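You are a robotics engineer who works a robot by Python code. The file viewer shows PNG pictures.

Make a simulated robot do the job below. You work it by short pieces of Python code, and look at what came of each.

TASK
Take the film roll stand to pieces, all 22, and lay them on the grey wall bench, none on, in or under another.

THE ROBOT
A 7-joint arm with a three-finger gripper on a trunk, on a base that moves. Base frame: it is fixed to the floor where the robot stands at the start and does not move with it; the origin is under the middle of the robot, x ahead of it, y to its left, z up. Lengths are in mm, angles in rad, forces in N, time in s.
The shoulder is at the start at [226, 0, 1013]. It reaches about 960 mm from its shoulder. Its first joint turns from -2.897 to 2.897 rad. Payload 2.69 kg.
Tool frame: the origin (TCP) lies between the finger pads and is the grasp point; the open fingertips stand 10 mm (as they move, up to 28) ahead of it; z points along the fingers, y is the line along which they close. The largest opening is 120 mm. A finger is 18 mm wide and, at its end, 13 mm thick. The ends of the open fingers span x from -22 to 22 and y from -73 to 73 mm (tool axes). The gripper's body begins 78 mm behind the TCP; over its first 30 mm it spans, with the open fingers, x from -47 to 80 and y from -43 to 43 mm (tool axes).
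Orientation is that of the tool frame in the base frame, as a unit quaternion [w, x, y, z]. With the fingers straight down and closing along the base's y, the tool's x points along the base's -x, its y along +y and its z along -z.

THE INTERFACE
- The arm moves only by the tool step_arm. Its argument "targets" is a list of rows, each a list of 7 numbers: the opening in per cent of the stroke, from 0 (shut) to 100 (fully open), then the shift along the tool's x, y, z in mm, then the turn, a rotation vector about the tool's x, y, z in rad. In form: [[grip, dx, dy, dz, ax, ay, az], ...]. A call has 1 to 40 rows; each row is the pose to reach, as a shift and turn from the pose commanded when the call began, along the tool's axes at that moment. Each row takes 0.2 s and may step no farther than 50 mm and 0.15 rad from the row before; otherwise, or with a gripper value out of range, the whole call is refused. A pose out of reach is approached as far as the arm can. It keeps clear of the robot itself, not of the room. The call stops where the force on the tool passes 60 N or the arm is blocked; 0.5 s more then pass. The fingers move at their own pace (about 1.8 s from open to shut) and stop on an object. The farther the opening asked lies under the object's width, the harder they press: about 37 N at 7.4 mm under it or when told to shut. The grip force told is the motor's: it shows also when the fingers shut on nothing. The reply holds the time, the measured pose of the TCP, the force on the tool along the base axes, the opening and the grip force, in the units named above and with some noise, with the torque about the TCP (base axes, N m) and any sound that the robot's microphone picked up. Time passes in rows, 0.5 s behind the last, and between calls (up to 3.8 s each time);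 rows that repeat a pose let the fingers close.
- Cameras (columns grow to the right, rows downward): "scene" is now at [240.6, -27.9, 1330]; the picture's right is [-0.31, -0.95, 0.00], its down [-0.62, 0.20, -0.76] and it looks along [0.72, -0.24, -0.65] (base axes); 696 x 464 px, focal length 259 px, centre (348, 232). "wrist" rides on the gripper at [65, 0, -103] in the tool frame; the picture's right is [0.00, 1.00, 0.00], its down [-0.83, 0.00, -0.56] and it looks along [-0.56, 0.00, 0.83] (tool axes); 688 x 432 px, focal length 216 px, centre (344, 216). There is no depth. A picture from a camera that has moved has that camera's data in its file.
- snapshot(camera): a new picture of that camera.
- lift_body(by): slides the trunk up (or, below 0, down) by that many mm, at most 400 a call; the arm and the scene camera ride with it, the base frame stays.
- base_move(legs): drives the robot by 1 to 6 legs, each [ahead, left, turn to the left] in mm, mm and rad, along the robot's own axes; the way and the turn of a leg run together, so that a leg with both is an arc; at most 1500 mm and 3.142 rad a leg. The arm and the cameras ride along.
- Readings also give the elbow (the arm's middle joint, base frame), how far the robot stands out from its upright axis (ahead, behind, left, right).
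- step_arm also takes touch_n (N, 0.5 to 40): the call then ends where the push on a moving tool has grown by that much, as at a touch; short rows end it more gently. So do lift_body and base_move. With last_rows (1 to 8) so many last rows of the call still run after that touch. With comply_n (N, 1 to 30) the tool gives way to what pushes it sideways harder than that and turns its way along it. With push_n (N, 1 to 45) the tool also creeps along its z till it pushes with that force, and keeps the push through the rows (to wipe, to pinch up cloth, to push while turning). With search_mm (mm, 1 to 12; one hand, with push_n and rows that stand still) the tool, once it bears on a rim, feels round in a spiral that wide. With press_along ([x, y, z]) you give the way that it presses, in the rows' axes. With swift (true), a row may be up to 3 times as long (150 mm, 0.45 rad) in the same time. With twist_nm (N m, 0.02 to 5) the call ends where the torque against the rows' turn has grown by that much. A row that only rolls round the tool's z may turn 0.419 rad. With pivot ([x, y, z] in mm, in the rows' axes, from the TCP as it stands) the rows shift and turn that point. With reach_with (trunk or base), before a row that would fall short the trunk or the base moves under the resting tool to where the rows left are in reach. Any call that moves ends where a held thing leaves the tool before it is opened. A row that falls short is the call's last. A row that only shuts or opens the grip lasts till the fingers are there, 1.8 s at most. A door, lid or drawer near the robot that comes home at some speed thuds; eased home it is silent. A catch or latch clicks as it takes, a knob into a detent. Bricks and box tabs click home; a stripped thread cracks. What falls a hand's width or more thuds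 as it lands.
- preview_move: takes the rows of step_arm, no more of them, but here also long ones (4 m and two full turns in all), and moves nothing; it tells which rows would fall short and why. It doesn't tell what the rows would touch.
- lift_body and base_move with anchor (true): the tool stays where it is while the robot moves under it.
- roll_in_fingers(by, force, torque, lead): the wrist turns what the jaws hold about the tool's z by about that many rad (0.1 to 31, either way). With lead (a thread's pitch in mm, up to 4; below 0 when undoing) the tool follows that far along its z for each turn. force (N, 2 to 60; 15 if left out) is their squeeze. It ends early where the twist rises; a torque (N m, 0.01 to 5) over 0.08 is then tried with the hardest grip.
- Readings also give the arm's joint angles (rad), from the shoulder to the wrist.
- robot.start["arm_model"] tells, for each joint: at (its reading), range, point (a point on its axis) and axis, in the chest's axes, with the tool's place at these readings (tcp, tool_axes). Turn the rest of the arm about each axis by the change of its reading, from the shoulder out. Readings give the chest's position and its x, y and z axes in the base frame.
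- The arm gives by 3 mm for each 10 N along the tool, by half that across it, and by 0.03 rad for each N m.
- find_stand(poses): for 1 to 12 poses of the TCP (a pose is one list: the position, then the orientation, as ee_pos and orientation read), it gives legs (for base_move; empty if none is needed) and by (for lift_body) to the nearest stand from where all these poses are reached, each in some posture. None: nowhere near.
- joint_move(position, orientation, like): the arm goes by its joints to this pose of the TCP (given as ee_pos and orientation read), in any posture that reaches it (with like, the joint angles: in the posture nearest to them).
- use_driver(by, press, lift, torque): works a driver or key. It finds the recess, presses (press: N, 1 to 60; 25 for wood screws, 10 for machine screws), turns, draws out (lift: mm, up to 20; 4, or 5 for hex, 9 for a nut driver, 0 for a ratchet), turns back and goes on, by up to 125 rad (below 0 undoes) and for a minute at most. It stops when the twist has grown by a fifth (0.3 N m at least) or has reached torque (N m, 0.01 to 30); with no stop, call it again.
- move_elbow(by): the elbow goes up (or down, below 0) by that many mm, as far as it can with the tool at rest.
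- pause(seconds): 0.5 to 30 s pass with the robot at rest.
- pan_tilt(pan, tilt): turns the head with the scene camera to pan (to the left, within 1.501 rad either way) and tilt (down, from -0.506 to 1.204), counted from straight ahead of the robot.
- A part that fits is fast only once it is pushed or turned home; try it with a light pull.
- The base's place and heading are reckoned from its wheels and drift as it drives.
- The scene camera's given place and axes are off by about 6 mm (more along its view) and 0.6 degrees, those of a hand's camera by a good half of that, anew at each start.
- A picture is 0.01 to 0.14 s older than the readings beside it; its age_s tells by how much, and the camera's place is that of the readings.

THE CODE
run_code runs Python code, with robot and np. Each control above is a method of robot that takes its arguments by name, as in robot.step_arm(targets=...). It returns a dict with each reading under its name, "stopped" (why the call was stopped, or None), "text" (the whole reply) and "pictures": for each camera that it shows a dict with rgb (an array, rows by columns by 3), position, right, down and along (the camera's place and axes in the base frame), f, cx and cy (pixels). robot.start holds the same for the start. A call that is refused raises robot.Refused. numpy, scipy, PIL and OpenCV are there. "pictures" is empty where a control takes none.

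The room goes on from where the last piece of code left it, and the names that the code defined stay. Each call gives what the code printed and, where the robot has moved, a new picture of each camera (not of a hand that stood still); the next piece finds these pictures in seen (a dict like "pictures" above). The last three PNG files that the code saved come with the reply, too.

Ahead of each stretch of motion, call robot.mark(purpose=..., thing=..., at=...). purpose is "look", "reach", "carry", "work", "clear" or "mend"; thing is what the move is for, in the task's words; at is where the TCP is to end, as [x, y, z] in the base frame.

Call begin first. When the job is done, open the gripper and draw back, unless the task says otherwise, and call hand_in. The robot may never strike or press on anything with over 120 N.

Request:
begin()

```text
The code runs in /workdir/runs/start0.
clock: 0.0
ee_pos: [620.2, 173.2, 1000.3]
orientation: [0.0, 0.0, 1.0, 0.0]
wrist_force: [-0.5, 0.0, 0.0]
torque: [0.01, -0.01, 0.01]
gripper_width: 120.0
gripper_force: 0.0
joint angles: [0.506, 1.702, -1.072, 1.871, -1.276, 1.998, -1.681]
elbow: [551.5, -145.6, 1077.0]
trunk travel left (down, up): [-590.0, 23.0]
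robot x, y, heading: [-0.6, 1.2, 0.003]
stands out: [667.0, 306.0, 306.0, 306.0]
chest position: [126.3, 0.1, 1013.2]
chest axes: [[1.0, 0.0, 0.0], [0.0, 1.0, 0.0], [0.0, 0.0, 1.0]]
head pan, tilt: [-0.319, 0.709]
at 0 s; pictures: scene, wrist
```

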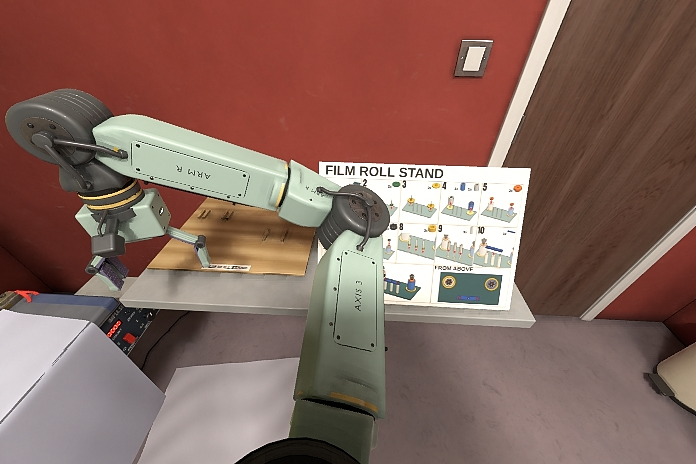

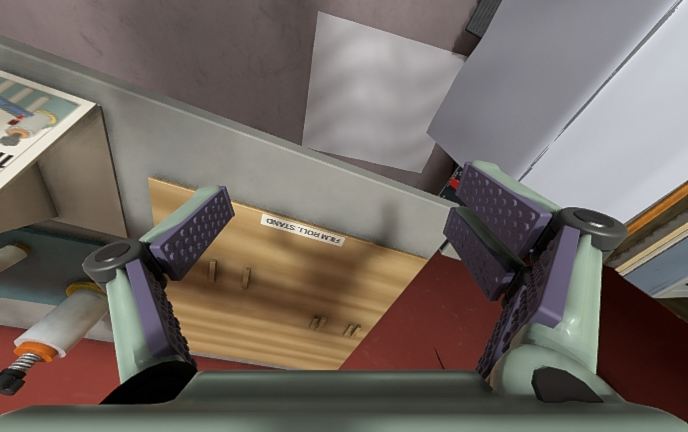

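```python
from PIL import Image
import cv2, json
print(robot.start.keys())
print(robot.start["arm_model"])
for k,p in robot.start["pictures"].items():
    print(k,{a:b for a,b in p.items() if a!='rgb'})
def up(p,box=None,s=3,name='a.png'):
    im=Image.fromarray(np.asarray(p['rgb']).astype(np.uint8))
    if box: im=im.crop(box)
    im=im.resize((int(im.width*s),int(im.height*s)),Image.LANCZOS); im.save(name)
P=robot.start["pictures"]
up(P['scene'],(300,150,550,320),6,'a.png')
up(P['wrist'],(0,40,344,432),3,'b.png')
print([m for m in dir(robot) if not m.startswith('_')])
```

```text
dict_keys(['stopped', 'text', 'clock', 'ee_pos', 'orientation', 'wrist_force', 'torque', 'gripper_width', 'gripper_force', 'joint angles', 'elbow', 'trunk travel left (down, up)', 'robot x, y, heading', 'stands out', 'chest position', 'chest axes', 'head pan, tilt', 'pictures', 'arm_model'])
{'at': [0.50684, 1.70117, -1.07216, 1.87012, -1.27653, 1.99788, -1.68075], 'range': [[-2.86234, 2.86234], [-1.15192, 2.16421], [-2.56563, 2.56563], [0.03491, 2.56563], [-2.86234, 2.86234], [-2.00713, 2.00713], [-3.00197, 3.00197]], 'point': [[100.0, 0.0, 100.0], [100.0, 0.0, 0.0], [193.6, -52.0, 14.0], [425.2, -145.1, 63.5], [469.8, -48.8, 120.6], [494.2, 172.6, 222.1], [494.2, 172.6, 152.1]], 'axis': [[0.0, 0.0, -1.0], [-0.4854, -0.8743, 0.0], [0.8669, -0.4812, 0.1299], [-0.3319, -0.3627, 0.8708], [0.0997, 0.9045, 0.4147], [-0.994, 0.1097, -0.0001], [0.0002, 0.0006, -1.0]], 'slides': [False, False, False, False, False, False, False], 'tcp': [494.2, 172.7, -13.3], 'tool_axes': [[-1.0, -0.0001, -0.0002], [-0.0001, 1.0, 0.0006], [0.0002, 0.0006, -1.0]]}
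scene {'position': array([ 240.6,  -27.9, 1330. ]), 'right': array([-0.314 , -0.9494,  0.    ]), 'down': array([-0.6173,  0.2042, -0.7598]), 'along': array([ 0.7213, -0.2386, -0.6502]), 'f': 259.3, 'cx': 348.0, 'cy': 232.0, 'age_s': 0.027}
wrist {'position': array([ 556.7,  171.7, 1101.8]), 'right': array([-0.006 ,  1.    ,  0.0014]), 'down': array([0.8306, 0.0042, 0.5569]), 'along': array([ 0.5569,  0.0045, -0.8306]), 'f': 216.2, 'cx': 344.0, 'cy': 216.0, 'age_s': 0.047}
['Refused', 'start']
at 0 s; pictures: a.png, b.png
```

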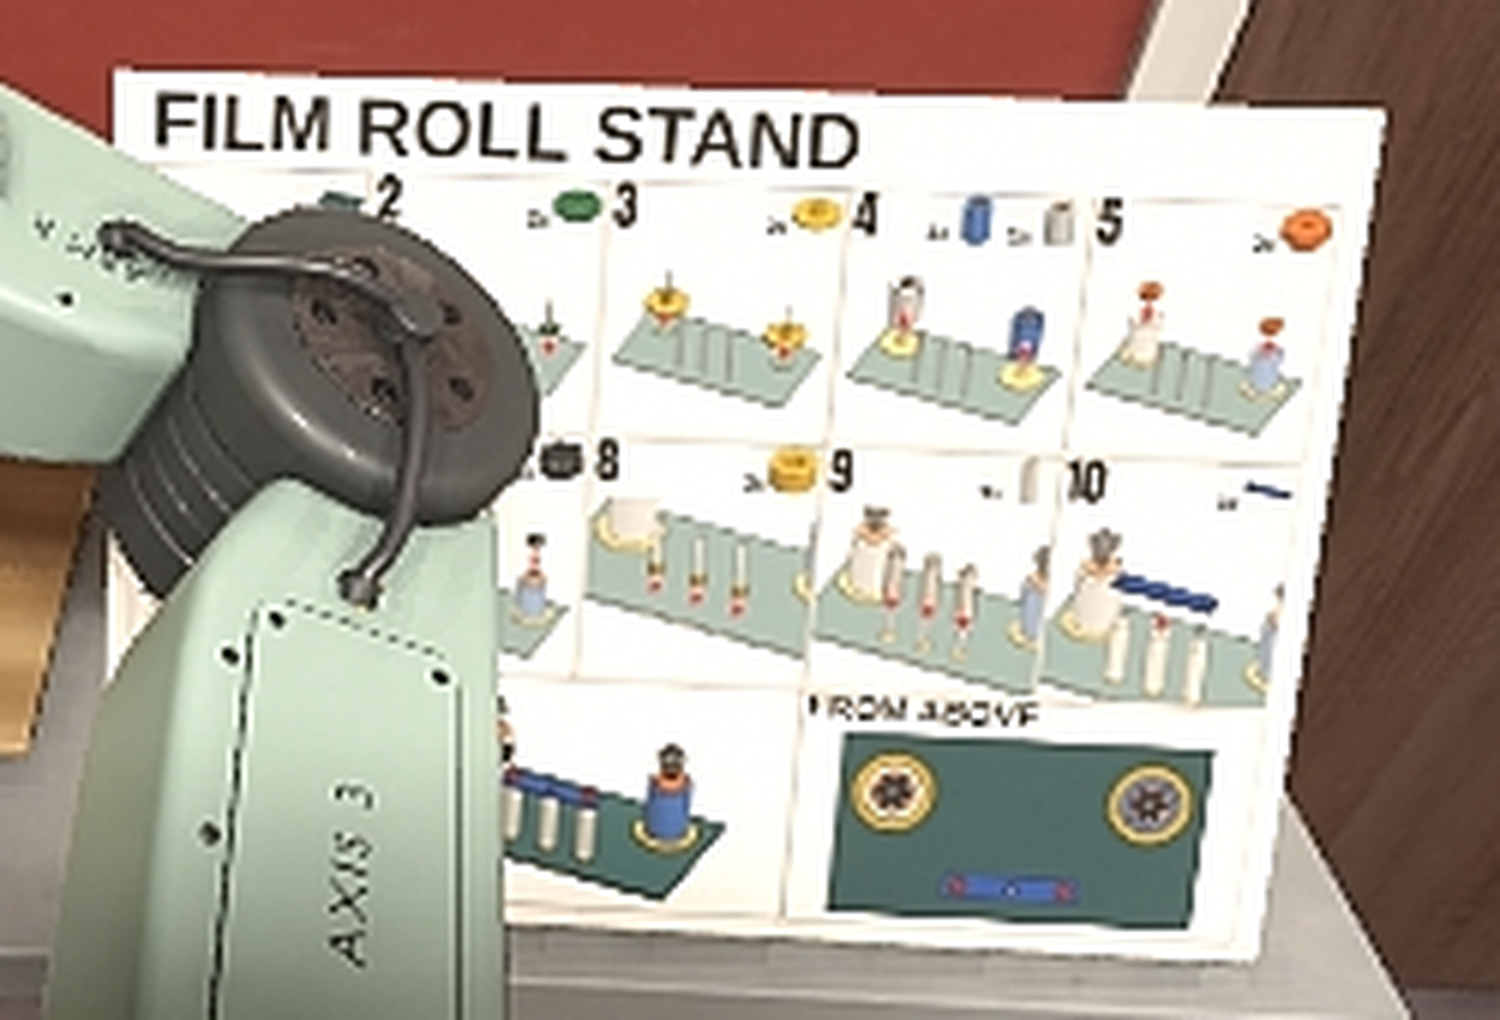

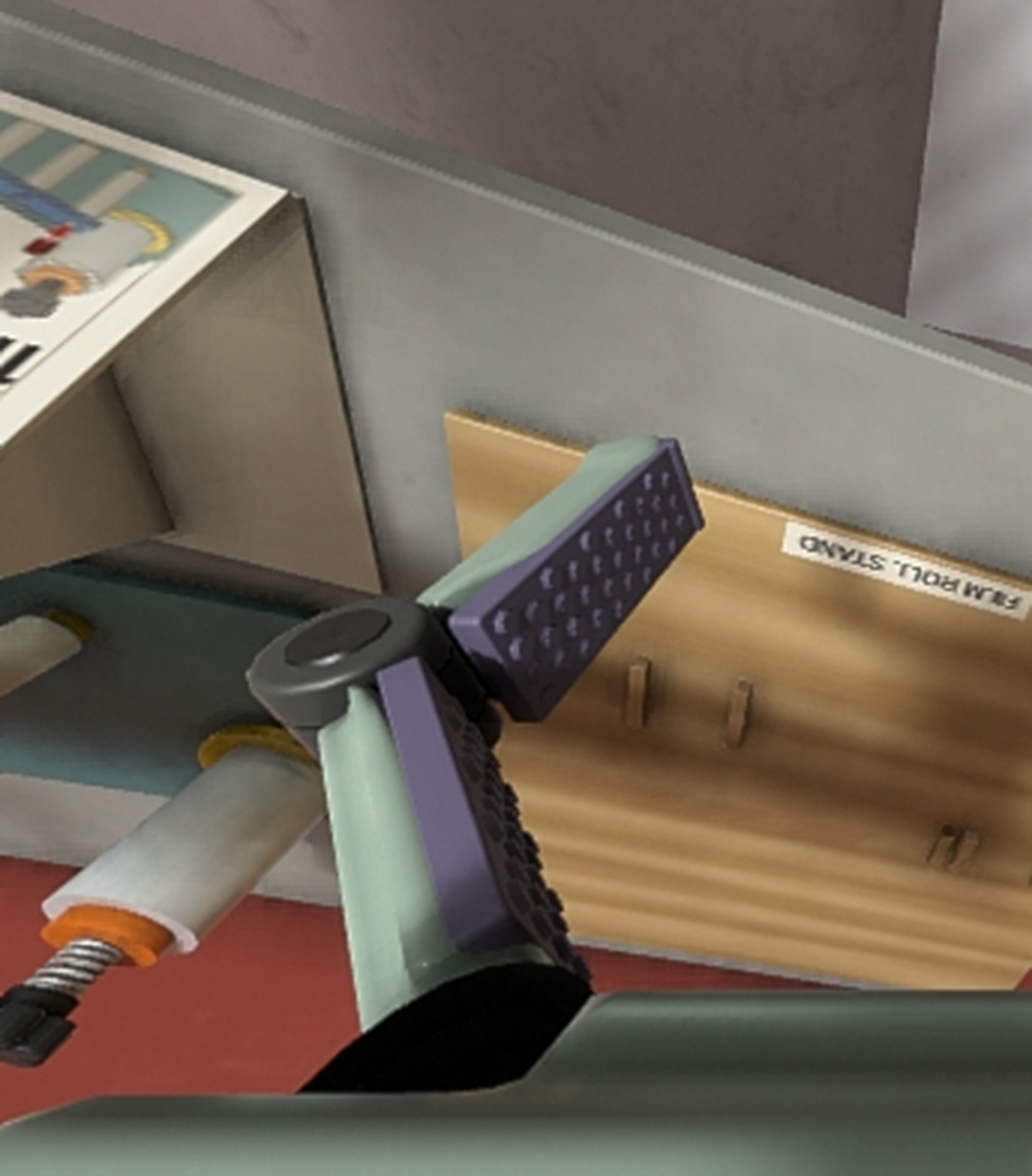

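```python
def ray(p,u,v):
    d=np.array(p['along'])+np.array(p['right'])*(u-p['cx'])/p['f']+np.array(p['down'])*(v-p['cy'])/p['f']
    return np.array(p['position'],float),d/np.linalg.norm(d)
def tri(*obs):
    A=np.zeros((3,3));b=np.zeros(3);rs=[]
    for p,u,v in obs:
        o,d=ray(p,u,v);M=np.eye(3)-np.outer(d,d);A+=M;b+=M@o;rs.append((o,M))
    X=np.linalg.solve(A,b)
    return X.round(1),[round(float(np.linalg.norm(M@(X-o))),1) for o,M in rs]
def onz(p,u,v,z):
    o,d=ray(p,u,v);return (o+d*(z-o[2])/d[2]).round(1)
def proj(p,X):
    d=np.array(X,float)-p['position'];z=d@p['along']
    return np.array([p['cx']+p['f']*(d@p['right'])/z,p['cy']+p['f']*(d@p['down'])/z])
S0,W0=P['scene'],P['wrist']
print(tri((S0,303,275),(W0,149,177)))
print(tri((S0,148,268),(W0,428,259)))
print(tri((S0,229,268),(W0,303,230)))
print(tri((S0,120,301),(W0,453,203)))
up(S0,(100,150,350,330),6,'a.png')
up(W0,(130,150,480,380),4,'b.png')
up(S0,None,2,'c.png')
```

```text
(array([656.8, -54.6, 860.2]), [6.9, 6.9])
(array([858.7, 338.3, 798.9]), [1.3, 1.3])
(array([746.1, 115.2, 847.3]), [5.5, 5.5])
(array([689.8, 314.7, 871.1]), [6.9, 6.9])
at 0 s; pictures: a.png, b.png, c.png
```

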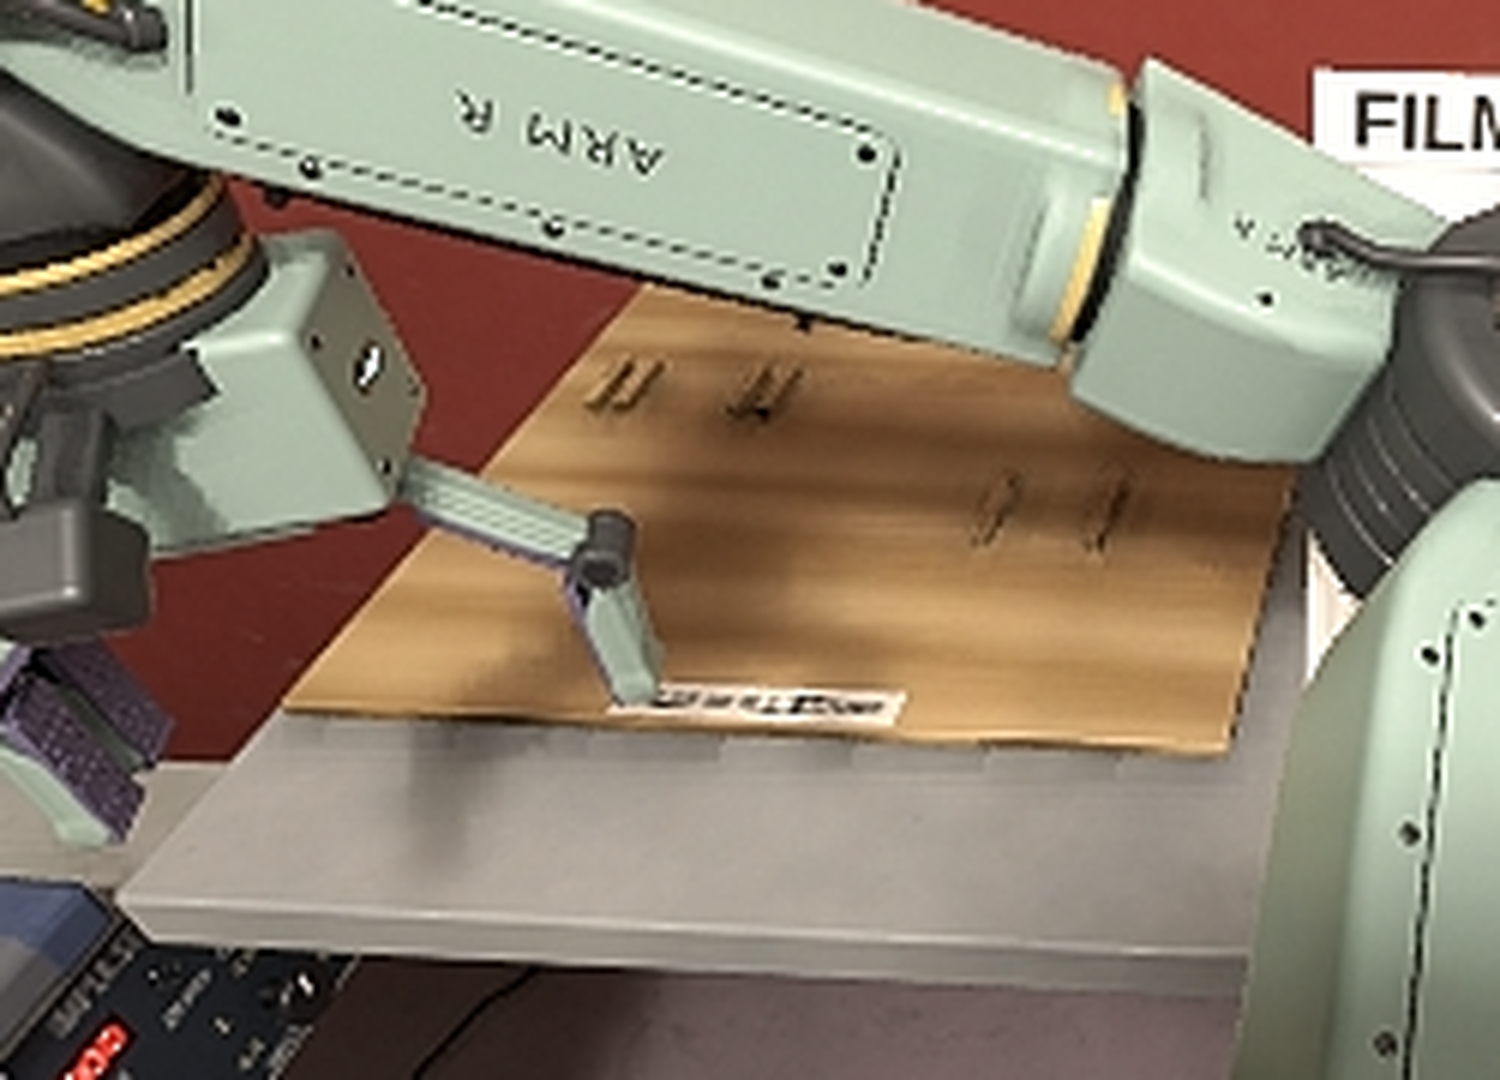

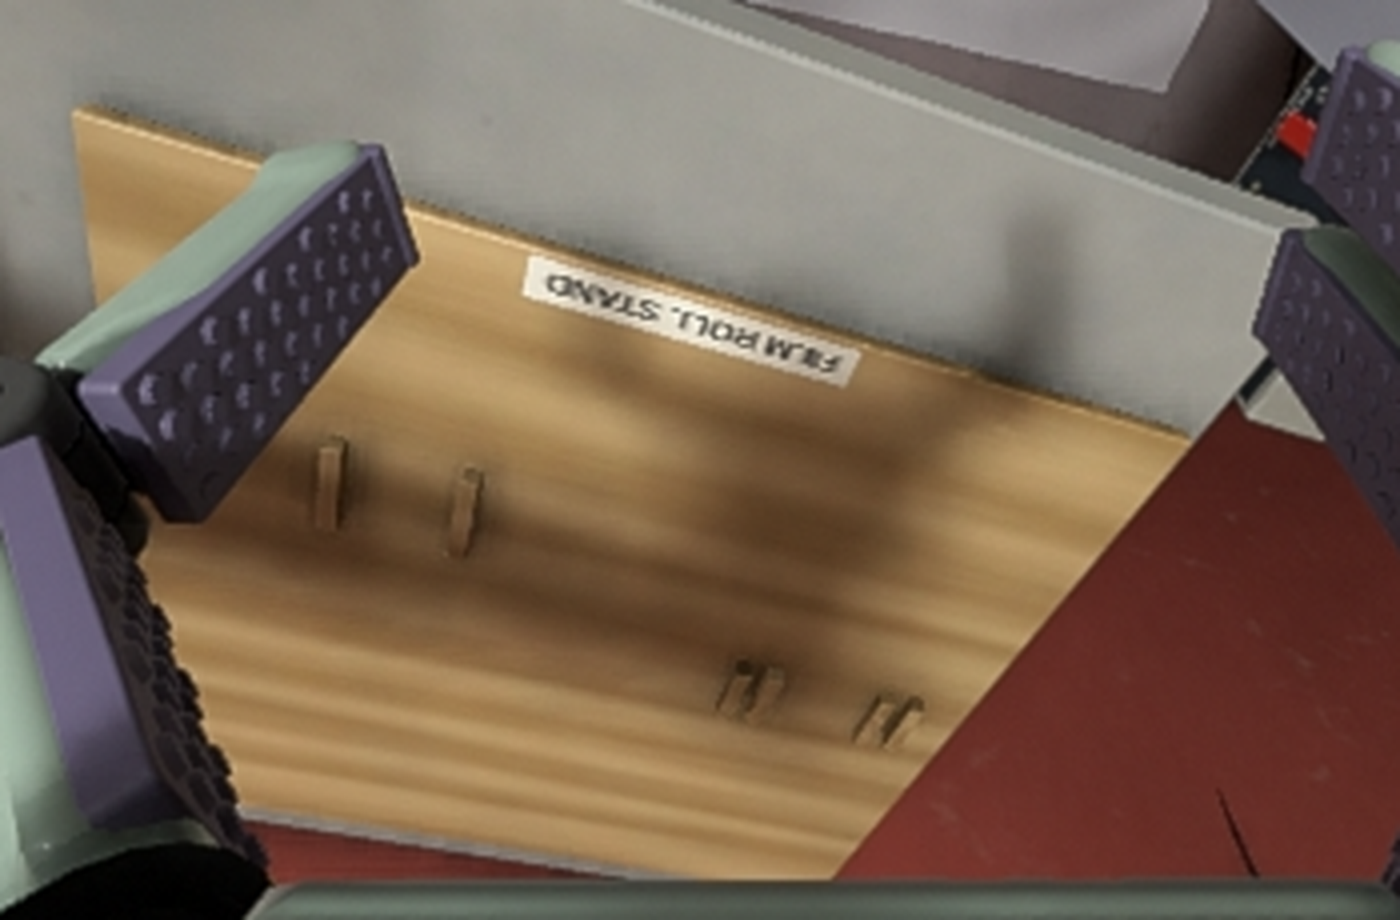

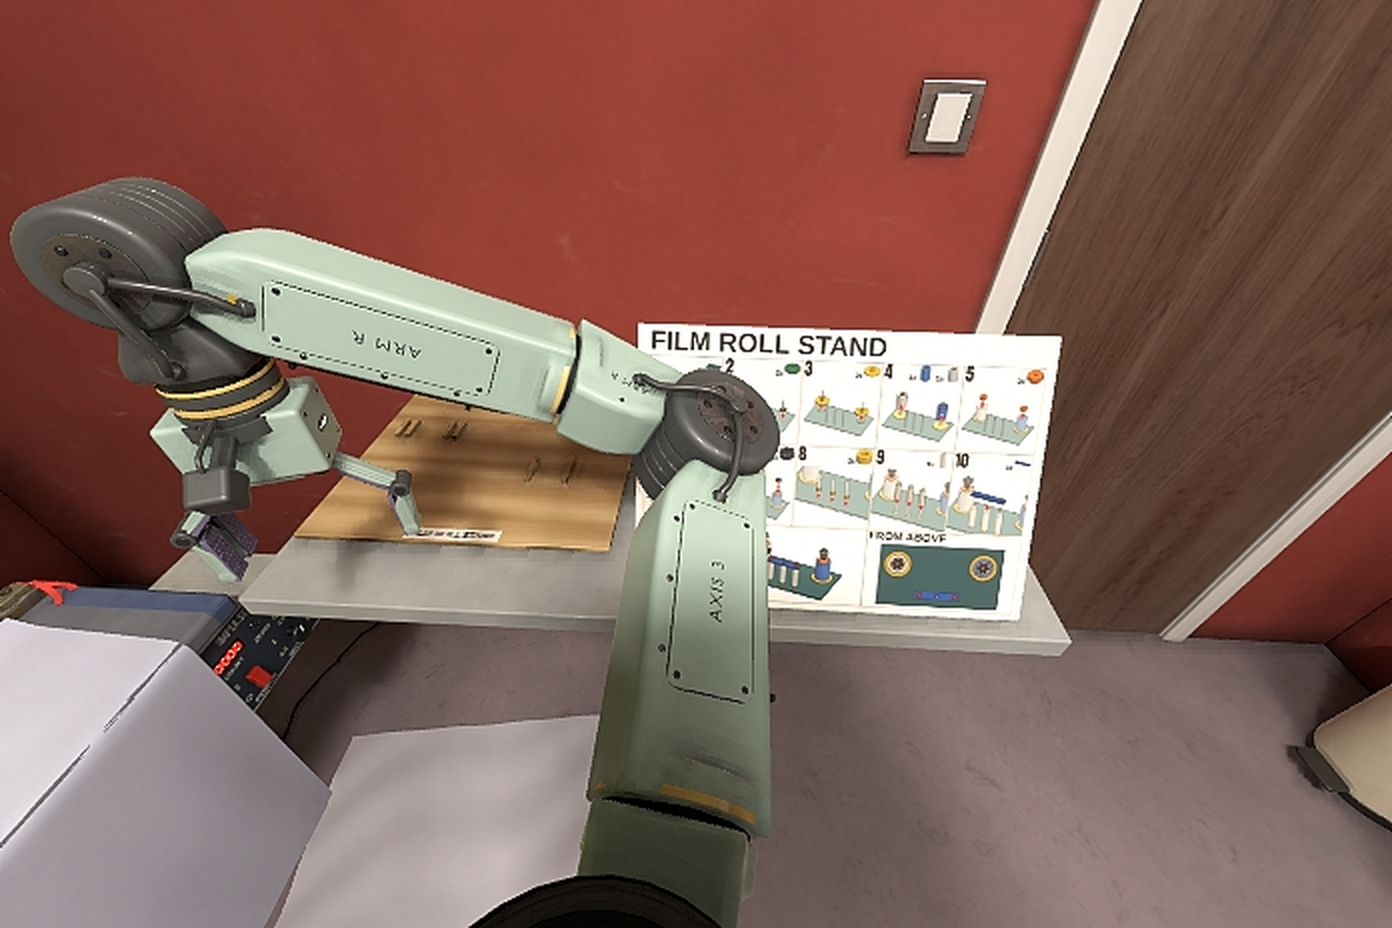

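```python
for z in (840,860):
    print('z',z)
    for n,(u,v) in dict(benchFL=(119,300),benchFR=(535,320),boardFL=(147.2,268.3),boardFR=(304.7,275),sheetBR=(510,310),boardL=(207,198)).items():
        print(' S',n,onz(S0,u,v,z))
    for n,(u,v) in dict(benchFL=(458,205),boardFL=(427.5,260),boardFR=(148.75,177.5),sheetBL=(100,104),propBack=(128,237),boardBL=(339,370),wall1=(190,355),wall2=(0,326),edge0=(0,45),spindle=(88,292),roller=(22,250),plate=(55,306),plate2=(0,298),plate3=(25,227)).items():
        print(' W',n,onz(W0,u,v,z))
```

```text
z 840
 S benchFL [723.3 349.  840. ]
 S benchFR [ 394.6 -488.7  840. ]
 S boardFL [809.3 312.2 840. ]
 S boardFR [664.4 -57.1 840. ]
 S sheetBR [ 429.9 -457.4  840. ]
 S boardL [1106.5  195.4  840. ]
 W benchFL [712.7 333.9 840. ]
 W boardFL [821.  314.7 840. ]
 W boardFR [673.2 -81.2 840. ]
 W sheetBL [587.9 -91.4 840. ]
 W propBack [ 773.3 -162.9  840. ]
 W boardBL [1249.7  162.3  840. ]
 W wall1 [1162.2 -218.1  840. ]
 W wall2 [1027.9 -583.2  840. ]
 W edge0 [ 538.1 -155.2  840. ]
 W spindle [ 908.8 -312.9  840. ]
 W roller [ 801.4 -349.8  840. ]
 W plate [ 953.6 -408.2  840. ]
 W plate2 [ 927.9 -495.9  840. ]
 W plate3 [ 754.6 -307.   840. ]
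z 860
 S benchFL [703.6 333.6 860. ]
 S benchFR [ 388.3 -469.9  860. ]
 S boardFL [786.1 298.4 860. ]
 S boardFR [647.1 -55.9 860. ]
 S sheetBR [ 422.1 -439.9  860. ]
 S boardL [1071.2  186.3  860. ]
 W benchFL [700.8 321.5 860. ]
 W boardFL [800.8 303.8 860. ]
 W boardFR [664.3 -61.9 860. ]
 W sheetBL [585.5 -71.3 860. ]
 W propBack [ 756.7 -137.3  860. ]
 W boardBL [1196.8  163.   860. ]
 W wall1 [1115.9 -188.3  860. ]
 W wall2 [ 991.9 -525.6  860. ]
 W edge0 [ 539.5 -130.2  860. ]
 W spindle [ 881.9 -275.9  860. ]
 W roller [ 782.7 -309.9  860. ]
 W plate [ 923.3 -363.9  860. ]
 W plate2 [ 899.6 -444.9  860. ]
 W plate3 [ 739.5 -270.4  860. ]
at 0 s; pictures: none, as the robot has not moved
```

```python
robot.mark(purpose="look",thing="floor at the end of the grey wall bench",at=[620,173,1000])
r=robot.pan_tilt(pan=-1.15,tilt=0.75)
print(r['text'])
S1=r['pictures']['scene'] if 'scene' in r['pictures'] else robot.snapshot(camera='scene')['pictures']['scene']
up(S1,None,2,'a.png')
```

```text
clock: 1.6
ee_pos: [620.2, 173.2, 1000.3]
orientation: [0.0, 0.0, 1.0, 0.0]
wrist_force: [-0.1, 0.6, 0.3]
torque: [-0.01, -0.01, -0.01]
gripper_width: 120.0
gripper_force: 0.0
joint angles: [0.506, 1.702, -1.072, 1.871, -1.276, 1.998, -1.681]
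elbow: [551.5, -145.6, 1077.0]
trunk travel left (down, up): [-590.0, 23.0]
robot x, y, heading: [-0.6, 1.2, 0.003]
stands out: [667.0, 306.0, 306.0, 306.0]
chest position: [126.3, 0.1, 1013.2]
chest axes: [[1.0, 0.0, 0.0], [0.0, 1.0, 0.0], [0.0, 0.0, 1.0]]
head pan, tilt: [-1.152, 0.75]
at 2 s; pictures: scene, wrist, a.png
```

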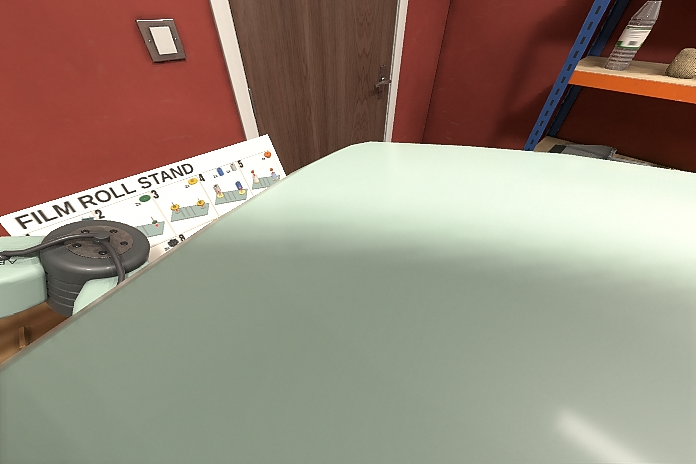

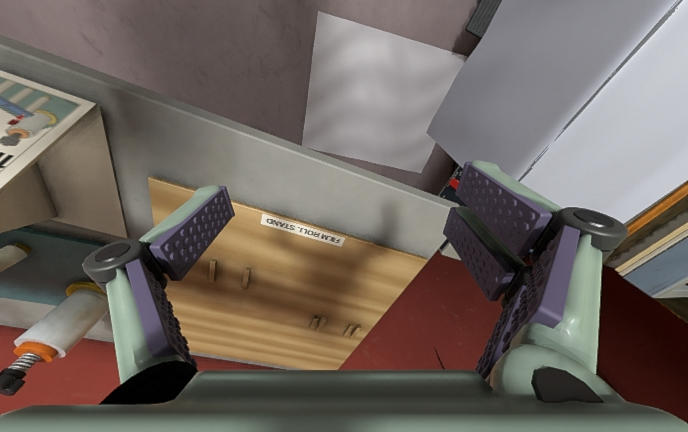

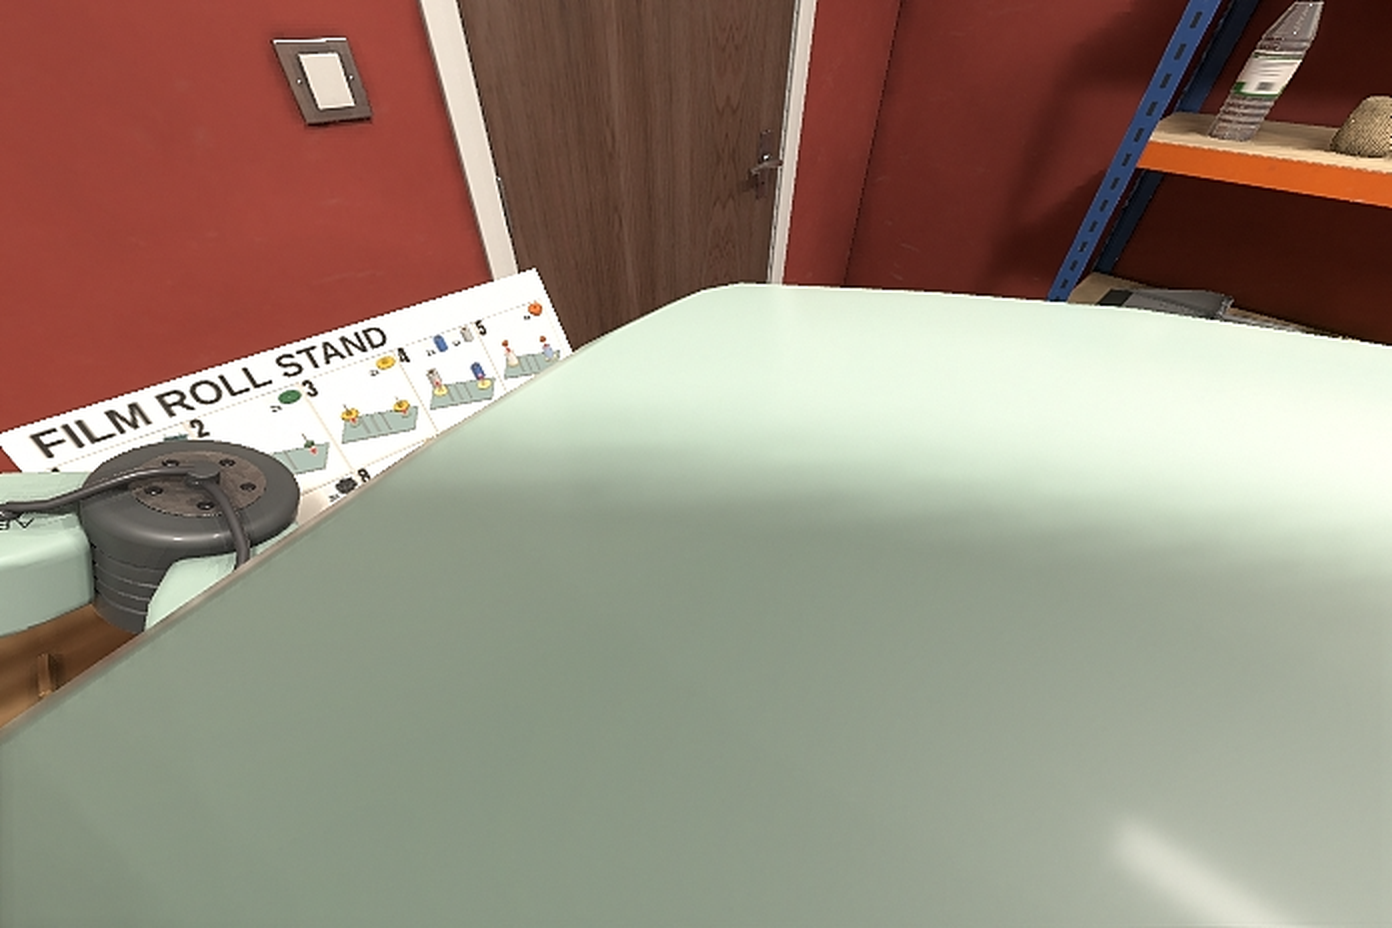

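```python
from scipy.spatial.transform import Rotation as Rot
from scipy.optimize import least_squares
AM=robot.start['arm_model']
O=np.array([704.,330,0]);Aa=np.array([388-704,-470-330,0.]);Aa/=np.linalg.norm(Aa);Nn=np.array([-Aa[1],Aa[0],0])
print(Aa,Nn)
def toB(X): 
    X=np.array(X,float);return np.array([(X-O)@Aa,(X-O)@Nn,X[2]]).round(1)
def frB(a,n,z): return O+Aa*a+Nn*n+np.array([0,0,z])
for n,(u,v) in dict(doorR=(585,320),doorB=(530,315),corner=(664,322),bin=(645,376),bin2=(696,412),binb=(660,395),paper1=(176,368),paper2=(299,358)).items():
    print(n,toB(onz(S0,u,v,0)))
for n,(u,v) in dict(box1=(165,396),box2=(92,323),box3=(135,464)).items():
    print(n,[toB(onz(S0,u,v,z)) for z in (700,850,950)])
for n,(u,v) in dict(box1=(427,132),box2=(470,55),box3=(463,166)).items():
    print(n,[toB(onz(W0,u,v,z)) for z in (700,850,950)])
print(tri((S0,165,396),(W0,427,132)), toB(tri((S0,165,396),(W0,427,132))[0]))
print(tri((S0,176,368),(W0,421,173)))
print(tri((S0,319,162),(S1,0,216)),tri((S0,531,168),(S1,268,134)))
print({a:b for a,b in S1.items() if a!='rgb'})
def fk(q):
    # returns joint points, axes, tcp, R in chest axes
    R=np.eye(3);t=np.zeros(3);pts=[];axs=[]
    for i in range(7):
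        p=R@np.array(AM['point'][i])+t;a=R@np.array(AM['axis'][i]);a/=np.linalg.norm(a)
        pts.append(p);axs.append(a)
        Ri=Rot.from_rotvec(a*(q[i]-AM['at'][i])).as_matrix()
        R=Ri@R;t=Ri@(t-p)+p
    return np.array(pts),np.array(axs),R@np.array(AM['tcp'])+t,R@np.array(AM['tool_axes']).T
print([x.round(2) for x in fk(np.zeros(7))])
```

```text
[-0.36737829 -0.93007161  0.        ] [ 0.93007161 -0.36737829  0.        ]
doorR [1794.8  564.8    0. ]
doorB [1499.7  579.6    0. ]
corner [2229.6  577.1    0. ]
bin [1893.6  274.9    0. ]
bin2 [1996.6  134.2    0. ]
binb [1896.2  194.3    0. ]
paper1 [-366.9  182.9    0. ]
paper2 [224.2 264.6   0. ]
box1 [array([  99.6, -128. ,  700. ]), array([ 195.6, -168.8,  850. ]), array([ 259.7, -196. ,  950. ])]
box2 [array([-194.9,   26.7,  700. ]), array([-28.7, -51. , 850. ]), array([  82.1, -102.8,  950. ])]
box3 [array([ 109.9, -237.4,  700. ]), array([ 203.5, -252.2,  850. ]), array([ 265.9, -262.1,  950. ])]
box1 [array([ 30.5, -50.6, 700. ]), array([ 94.3, -61.1, 850. ]), array([136.8, -68.2, 950. ])]
box2 [array([  33.6, -167.7,  700. ]), array([  96.3, -134.5,  850. ]), array([ 137.9, -112.4,  950. ])]
box3 [array([-70.3, -23.2, 700. ]), array([ 31.1, -43.9, 850. ]), array([ 98.8, -57.9, 950. ])]
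(array([722.4, 455.1, 346.7]), [4.5, 4.5]) [-123.1  -28.8  346.7]
(array([1008.2,  596.2,    5.3]), [5.7, 5.7])
(array([ 751. , -134.6, 1089.5]), [6.1, 6.1]) (array([ 561.2, -499.6, 1104.9]), [2.3, 2.3])
{'position': array([ 191.5,  -79.6, 1326.3]), 'right': array([-0.9134, -0.407 ,  0.    ]), 'down': array([-0.2775,  0.6229, -0.7314]), 'along': array([ 0.2977, -0.6681, -0.6819]), 'f': 259.3, 'cx': 348.0, 'cy': 232.0, 'age_s': 0.036}
[array([[ 1.0000e+02,  0.0000e+00,  1.0000e+02],
       [ 1.0000e+02,  0.0000e+00,  0.0000e+00],
       [ 9.9960e+01, -3.0000e-02, -1.0799e+02],
       [ 1.3525e+02, -3.0000e-02, -3.6000e+02],
       [ 9.9950e+01, -2.0000e-02, -4.7523e+02],
       [ 9.9950e+01, -2.0000e-02, -7.2000e+02],
       [ 9.9980e+01, -2.0000e-02, -7.9000e+02]]), array([[ 0.,  0., -1.],
       [ 0., -1.,  0.],
       [-0.,  0., -1.],
       [ 0., -1., -0.],
       [-0.,  0., -1.],
       [ 0., -1., -0.],
       [-0.,  0., -1.]]), array([ 9.993e+01,  1.000e-02, -9.554e+02]), array([[-1., -0., -0.],
       [-0.,  1.,  0.],
       [ 0.,  0., -1.]])]
at 2 s; pictures: none, as the robot has not moved
```

```python
def q2R(q): return Rot.from_quat([q[1],q[2],q[3],q[0]]).as_matrix()
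def R2q(R):
    q=Rot.from_matrix(R).as_quat();return [float(q[3]),float(q[0]),float(q[1]),float(q[2])]
def Rdown(yaw,tilt=0,roll=0):
    # yaw: heading (base frame) of the direction that the hand camera looks toward; tilt: fingers lean toward that heading
    R=Rot.from_euler('z',yaw).as_matrix()@np.diag([-1.,1,-1])
    return R@Rot.from_rotvec([0,-tilt,0]).as_matrix()@Rot.from_rotvec([roll,0,0]).as_matrix()
YB=np.arctan2(Nn[1],Nn[0]);print(YB)
def rel(p0,R0,p,R,g):
    return [float(g)]+[float(x) for x in R0.T@(np.array(p)-p0)]+[float(x) for x in Rot.from_matrix(R0.T@R).as_rotvec()]
p0=np.array(r['ee_pos']);R0=q2R(r['orientation'])
print(toB(p0))
rows=[rel(p0,R0,frB(250,150,1080),Rdown(YB),70),rel(p0,R0,frB(400,300,1110),Rdown(YB),70)]
pv=robot.preview_move(targets=rows);print(pv)
```

```text
-0.3761886146528022
[ 176.6  -20.3 1000.3]
{'stopped': None, 'text': 'every row is in reach', 'every row is in reach': '', 'pictures': {}}
at 2 s; pictures: scene, wrist
```

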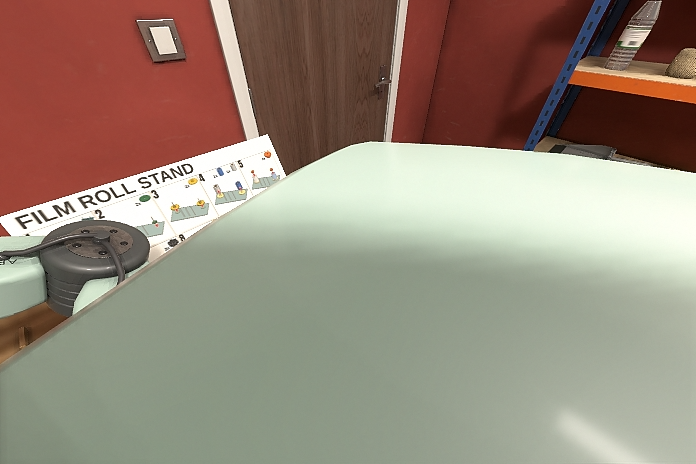

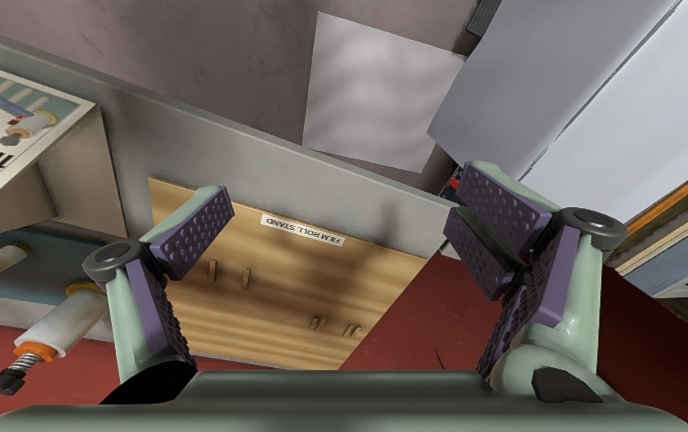

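```python
RNG=np.array(AM['range'])
def iks(sh,head,tcp,R,nsw=72):
    """analytic IK. sh shoulder pos (any frame with z up), head heading of chest. returns list of (q, elbow, wrist, E1,E2)"""
    Rc=Rot.from_euler('z',head).as_matrix()
    W=Rc.T@(np.array(tcp)-R[:,2]*235.4-sh);Rt=Rc.T@R
    d=np.linalg.norm(W);L=np.hypot(360,35.2);off=np.arctan2(35.2,360)
    if d>=2*L-0.5: return []
    half=np.arccos(d/2/L);q4=2*half+2*off
    u=W/d;e1=np.array([0,0,1.])-u*u[2];e1/=np.linalg.norm(e1);e2=np.cross(u,e1)
    out=[]
    for sw in np.linspace(-np.pi,np.pi,nsw,endpoint=False):
        v=e1*np.cos(sw)+e2*np.sin(sw)
        E=u*d/2+v*L*np.sin(half)
        up_=u*np.cos(half+off)+v*np.sin(half+off); fo=u*np.cos(half+off)-v*np.sin(half+off)
        q2=np.arccos(-up_[2]);q1=-np.arctan2(up_[1],up_[0])
        R2=Rot.from_euler('z',-q1).as_matrix()@Rot.from_rotvec([0,-q2,0]).as_matrix()
        f=R2.T@fo;q3=-np.arctan2(f[1],f[0])
        R4=R2@Rot.from_euler('z',-q3).as_matrix()@Rot.from_rotvec([0,-q4,0]).as_matrix()
        M=R4.T@Rt@np.diag([-1.,1,-1])
        z=-M[:,2]
        for s in (1,-1):
            q6=s*np.arccos(np.clip(-z[2],-1,1));q5=-np.arctan2(s*z[1],s*z[0])
            R6=Rot.from_euler('z',-q5).as_matrix()@Rot.from_rotvec([0,-q6,0]).as_matrix()
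            N=R6.T@M;q7=-np.arctan2(N[1,0],N[0,0])
            q=np.array([q1,q2,q3,q4,q5,q6,q7])
            if np.all(q>=RNG[:,0])and np.all(q<=RNG[:,1]):
                out.append(dict(q=q,sw=sw,E=Rc@E+sh,W=Rc@W+sh,U=Rc@(up_*360)+sh,F=Rc@(W-fo*360)+sh))
    return out
sol=iks(np.array([226.3,0,1013.2]),0,np.array([620.2,173.2,1000.3]),Rdown(0),360)
b=min(sol,key=lambda s:np.linalg.norm(s['q']-AM['at']));print(b)
def dsheet(X,top=(175,1107)):
    # X in bench coords (N,3)
    X=np.atleast_2d(X);da=np.maximum(0,np.maximum(413-X[:,0],X[:,0]-824))
    p=np.array([37,850.]);q=np.array(top,float);t=np.clip(((X[:,1:]-p)@(q-p))/((q-p)@(q-p)),0,1)
    return np.hypot(da,np.linalg.norm(X[:,1:]-(p+t[:,None]*(q-p)),axis=1))
T=np.linspace(0,1,25)[:,None]
def clear(s,sh):
    return min(dsheet(s['F']+T*(s['W']-s['F'])).min()-50,dsheet(s['E']).min()-75,dsheet(sh+T*(s['U']-sh)).min()-55)
# bench coords used as a right-handed frame (a,n,z); facing n is heading pi/2
tg=dict(spL=(498,388,868),spR=(740,388,868),r1=(570,305,868),r3=(670,305,868),spRhi=(740,388,1080),lay0=(30,45,865),lay1=(370,45,865),lay1h=(370,45,960))
for sa in (250,350,450,550,650):
  for sn in (-250,-200,-150,-100):
    sh=np.array([sa,sn,1036.]);o=[]
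    for k,t in tg.items():
        ss=iks(sh,np.pi/2,np.array(t,float),Rdown(np.pi/2),36)
        o.append('%s %s'%(k,'--' if not ss else int(max(clear(s,sh) for s in ss))))
    print(sa,sn,o)
```

```text
{'q': array([ 0.50811724,  1.70779867, -1.07628748,  1.86915934, -1.27182537,
        1.99241041, -1.68148356]), 'sw': np.float64(1.7627825445142733), 'E': array([ 550.95223333, -145.33191896, 1078.91606137]), 'W': array([ 620.2,  173.2, 1235.7]), 'U': array([ 537.87126478, -173.51075649, 1062.36669953]), 'F': array([ 583.91624379, -153.26452556, 1088.37585878])}
250 -250 ['spL 50', 'spR --', 'r1 16', 'r3 -18', 'spRhi --', 'lay0 322', 'lay1 69', 'lay1h 112']
250 -200 ['spL 90', 'spR --', 'r1 47', 'r3 16', 'spRhi --', 'lay0 283', 'lay1 69', 'lay1h 112']
250 -150 ['spL 116', 'spR --', 'r1 66', 'r3 38', 'spRhi --', 'lay0 245', 'lay1 --', 'lay1h 112']
250 -100 ['spL 134', 'spR 5', 'r1 79', 'r3 70', 'spRhi --', 'lay0 --', 'lay1 --', 'lay1h --']
350 -250 ['spL 46', 'spR --', 'r1 17', 'r3 13', 'spRhi --', 'lay0 291', 'lay1 69', 'lay1h 112']
350 -200 ['spL 79', 'spR -13', 'r1 38', 'r3 24', 'spRhi --', 'lay0 248', 'lay1 --', 'lay1h 112']
350 -150 ['spL 103', 'spR 19', 'r1 61', 'r3 46', 'spRhi 42', 'lay0 205', 'lay1 --', 'lay1h --']
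350 -100 ['spL 116', 'spR 28', 'r1 77', 'r3 55', 'spRhi 79', 'lay0 162', 'lay1 --', 'lay1h --']
450 -250 ['spL 32', 'spR -12', 'r1 9', 'r3 9', 'spRhi --', 'lay0 285', 'lay1 69', 'lay1h 112']
450 -200 ['spL 56', 'spR 34', 'r1 22', 'r3 27', 'spRhi 81', 'lay0 241', 'lay1 --', 'lay1h 112']
450 -150 ['spL 76', 'spR 33', 'r1 44', 'r3 34', 'spRhi 97', 'lay0 197', 'lay1 --', 'lay1h --']
450 -100 ['spL 87', 'spR 29', 'r1 51', 'r3 50', 'spRhi 109', 'lay0 153', 'lay1 --', 'lay1h --']
550 -250 ['spL 32', 'spR 23', 'r1 4', 'r3 9', 'spRhi 69', 'lay0 285', 'lay1 69', 'lay1h 112']
550 -200 ['spL 31', 'spR 44', 'r1 1', 'r3 9', 'spRhi 97', 'lay0 241', 'lay1 69', 'lay1h 112']
550 -150 ['spL 50', 'spR 29', 'r1 14', 'r3 24', 'spRhi 106', 'lay0 197', 'lay1 69', 'lay1h 112']
550 -100 ['spL 54', 'spR 16', 'r1 28', 'r3 40', 'spRhi 111', 'lay0 153', 'lay1 --', 'lay1h 112']
650 -250 ['spL 28', 'spR 31', 'r1 7', 'r3 4', 'spRhi 97', 'lay0 271', 'lay1 69', 'lay1h 112']
650 -200 ['spL 47', 'spR 33', 'r1 6', 'r3 1', 'spRhi 94', 'lay0 241', 'lay1 69', 'lay1h 112']
650 -150 ['spL 35', 'spR 46', 'r1 19', 'r3 11', 'spRhi 102', 'lay0 197', 'lay1 69', 'lay1h 112']
650 -100 ['spL 17', 'spR 43', 'r1 32', 'r3 20', 'spRhi 84', 'lay0 153', 'lay1 69', 'lay1h 112']
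at 2 s; pictures: none, as the robot has not moved
```

```python
from scipy.spatial.transform import Slerp
ST=dict(p=np.array(r['ee_pos'],float),R=q2R(r['orientation']),g=100.,r=r)
LOG=[]
def sync(r):
    ST['p']=np.array(r['ee_pos'],float);ST['R']=q2R(r['orientation']);ST['r']=r
def brief(r):
    R=q2R(r['orientation'])
    print('t',r['clock'],'B',toB(r['ee_pos']),'z-axis',R[:,2].round(3),'yaw',round(float(np.arctan2(-R[1,0],-R[0,0])-YB),3),'F',r['wrist_force'],'T',r['torque'],'w',r['gripper_width'],'gf',r['gripper_force'],'elb',toB(r['elbow']),'q',r['joint angles'],'trunk',r['trunk travel left (down, up)'][1],'STOP' if r['stopped'] else '',r['stopped'] or '')
    known=('clock','ee_pos','orientation','wrist_force','torque','gripper_width','gripper_force','joint angles','elbow','trunk travel','robot x','stands out','chest','head pan')
    for l in r['text'].split('\n'):
        if l and not l.startswith(known): print('   >',l)
def plan(wps,v=45,w=0.13,blend=40,vend=8,vstart=15,p0=None,R0=None,g0=None):
    """wps: list of (pos,R,grip); corner-rounded, eased path -> list of (pos,R,grip)"""
    Ps=[ST['p'] if p0 is None else p0]+[np.array(x[0],float) for x in wps]
    Rs=[ST['R'] if R0 is None else R0];Gs=[ST['g'] if g0 is None else g0]
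    for x in wps:
        Rs.append(Rs[-1] if x[1] is None else x[1]);Gs.append(Gs[-1] if x[2] is None else x[2])
    n=len(Ps)-1;sl=Slerp(range(n+1),Rot.from_matrix(Rs))
    bl=blend if hasattr(blend,'__len__') else [blend]*n
    Ls=[max(np.linalg.norm(Ps[i+1]-Ps[i]),1e-6) for i in range(n)]
    us=np.linspace(0,n,400*n+1);X=np.array([np.interp(us,range(n+1),[p[k] for p in Ps]) for k in range(3)]).T
    for i in range(1,n):
        b=min(bl[i-1],Ls[i-1]*0.5,Ls[i]*0.5)
        if b<=0.01: continue
        u0,u1=i-b/Ls[i-1],i+b/Ls[i];A=Ps[i]+(Ps[i-1]-Ps[i])*b/Ls[i-1];B=Ps[i]+(Ps[i+1]-Ps[i])*b/Ls[i]
        m=(us>=u0)&(us<=u1);t=np.where(us[m]<i,0.5*(us[m]-u0)/(i-u0),0.5+0.5*(us[m]-i)/(u1-i))[:,None]
        X[m]=(1-t)**2*A+2*t*(1-t)*Ps[i]+t**2*B
    RR=sl(us);dl=np.linalg.norm(np.diff(X,axis=0),axis=1);da=(RR[:-1].inv()*RR[1:]).magnitude()
    s=np.concatenate([[0],np.cumsum(dl)]);sm=(s[1:]+s[:-1])/2
    vv=v if hasattr(v,'__len__') else [v]*n
    vseg=np.array(vv,float)[np.minimum(us[:-1].astype(int),n-1)]
    acc=14.
    vm=np.minimum(vseg,np.minimum(np.sqrt(vstart**2+2*acc*sm),np.sqrt(vend**2+2*acc*0.6*(s[-1]-sm))))
    for k in range(1,len(vm)): vm[k]=min(vm[k],np.sqrt(vm[k-1]**2+2*acc*dl[k]))
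    for k in range(len(vm)-2,-1,-1): vm[k]=min(vm[k],np.sqrt(vm[k+1]**2+2*acc*dl[k]))
    t=np.concatenate([[0],np.cumsum(np.maximum(np.maximum(dl/vm,da/w),1e-9))]);N=max(1,int(np.ceil(t[-1])))
    uu=np.interp(np.linspace(0,t[-1],N+1)[1:],t,us)
    return [(np.array([np.interp(u,us,X[:,k]) for k in range(3)]),sl(min(u,n)).as_matrix(),float(np.interp(u,range(n+1),Gs))) for u in uu]
def run(path,quiet=False,**kw):
    for i in range(0,len(path),40):
        ch=path[i:i+40]
        r=robot.step_arm(targets=[rel(ST['p'],ST['R'],*x) for x in ch],**kw)
        ST['r']=r;LOG.append(r['text'])
        if r['stopped']:
            sync(r);ST['g']=ch[-1][2];brief(r);return r
        ST['p'],ST['R'],ST['g']=ch[-1]
    if not quiet: brief(r);print('   err',(np.array(r['ee_pos'])-ST['p']).round(1),Rot.from_matrix(ST['R'].T@q2R(r['orientation'])).as_rotvec().round(4))
    return r
def go(wps,v=45,w=0.13,blend=40,vend=8,vstart=15,**kw): return run(plan(wps,v,w,blend,vend,vstart),**kw)
def RB(yaw,tilt=0,roll=0): return Rdown(YB+yaw,tilt,roll)
def snap(c='wrist'):
    rr=robot.snapshot(camera=c);p=rr['pictures'][c];p['tcp']=np.array(ST['r']['ee_pos']);p['R']=q2R(ST['r']['orientation']);return p
robot.mark(purpose="reach",thing="film roll stand",at=list(frB(340,290,1110)))
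r=robot.lift_body(by=23);brief(r);sync(r)
r=robot.pan_tilt(pan=-0.3,tilt=0.68)
r=go([(frB(250,150,1085),RB(-0.5),100),(frB(330,290,1110),RB(-1.35),100)],blend=80)
W1=snap();S2=snap('scene')
up(W1,None,2,'a.png')
```

```text
t 2.4 B [ 176.9  -19.4 1021.6] z-axis [ 0.  0. -1.] yaw 0.376 F [1.5, 0.3, -0.1] T [0.03, -0.01, 0.01] w 120.0 gf 0.1 elb [ 498.8   31.9 1096.6] q [0.506, 1.703, -1.072, 1.868, -1.276, 1.998, -1.682] trunk 0.0  
t 7.6 B [ 330.2  287.9 1112.3] z-axis [-0.001  0.002 -1.   ] yaw -1.348 F [0.2, -0.1, -0.3] T [-0.01, 0.02, 0.02] w 120.0 gf 0.1 elb [ 4.9050e+02 -6.0000e-01  1.1973e+03] q [0.51, 2.026, -1.478, 0.675, -1.339, 1.979, -1.182] trunk 0.0  
   > joints allow a turn about the tool's z of: [4.189, -1.745]
   err [-2.1  0.6  2.3] [ 0.0015  0.0013 -0.0025]
at 8 s; pictures: scene, wrist, a.png
```

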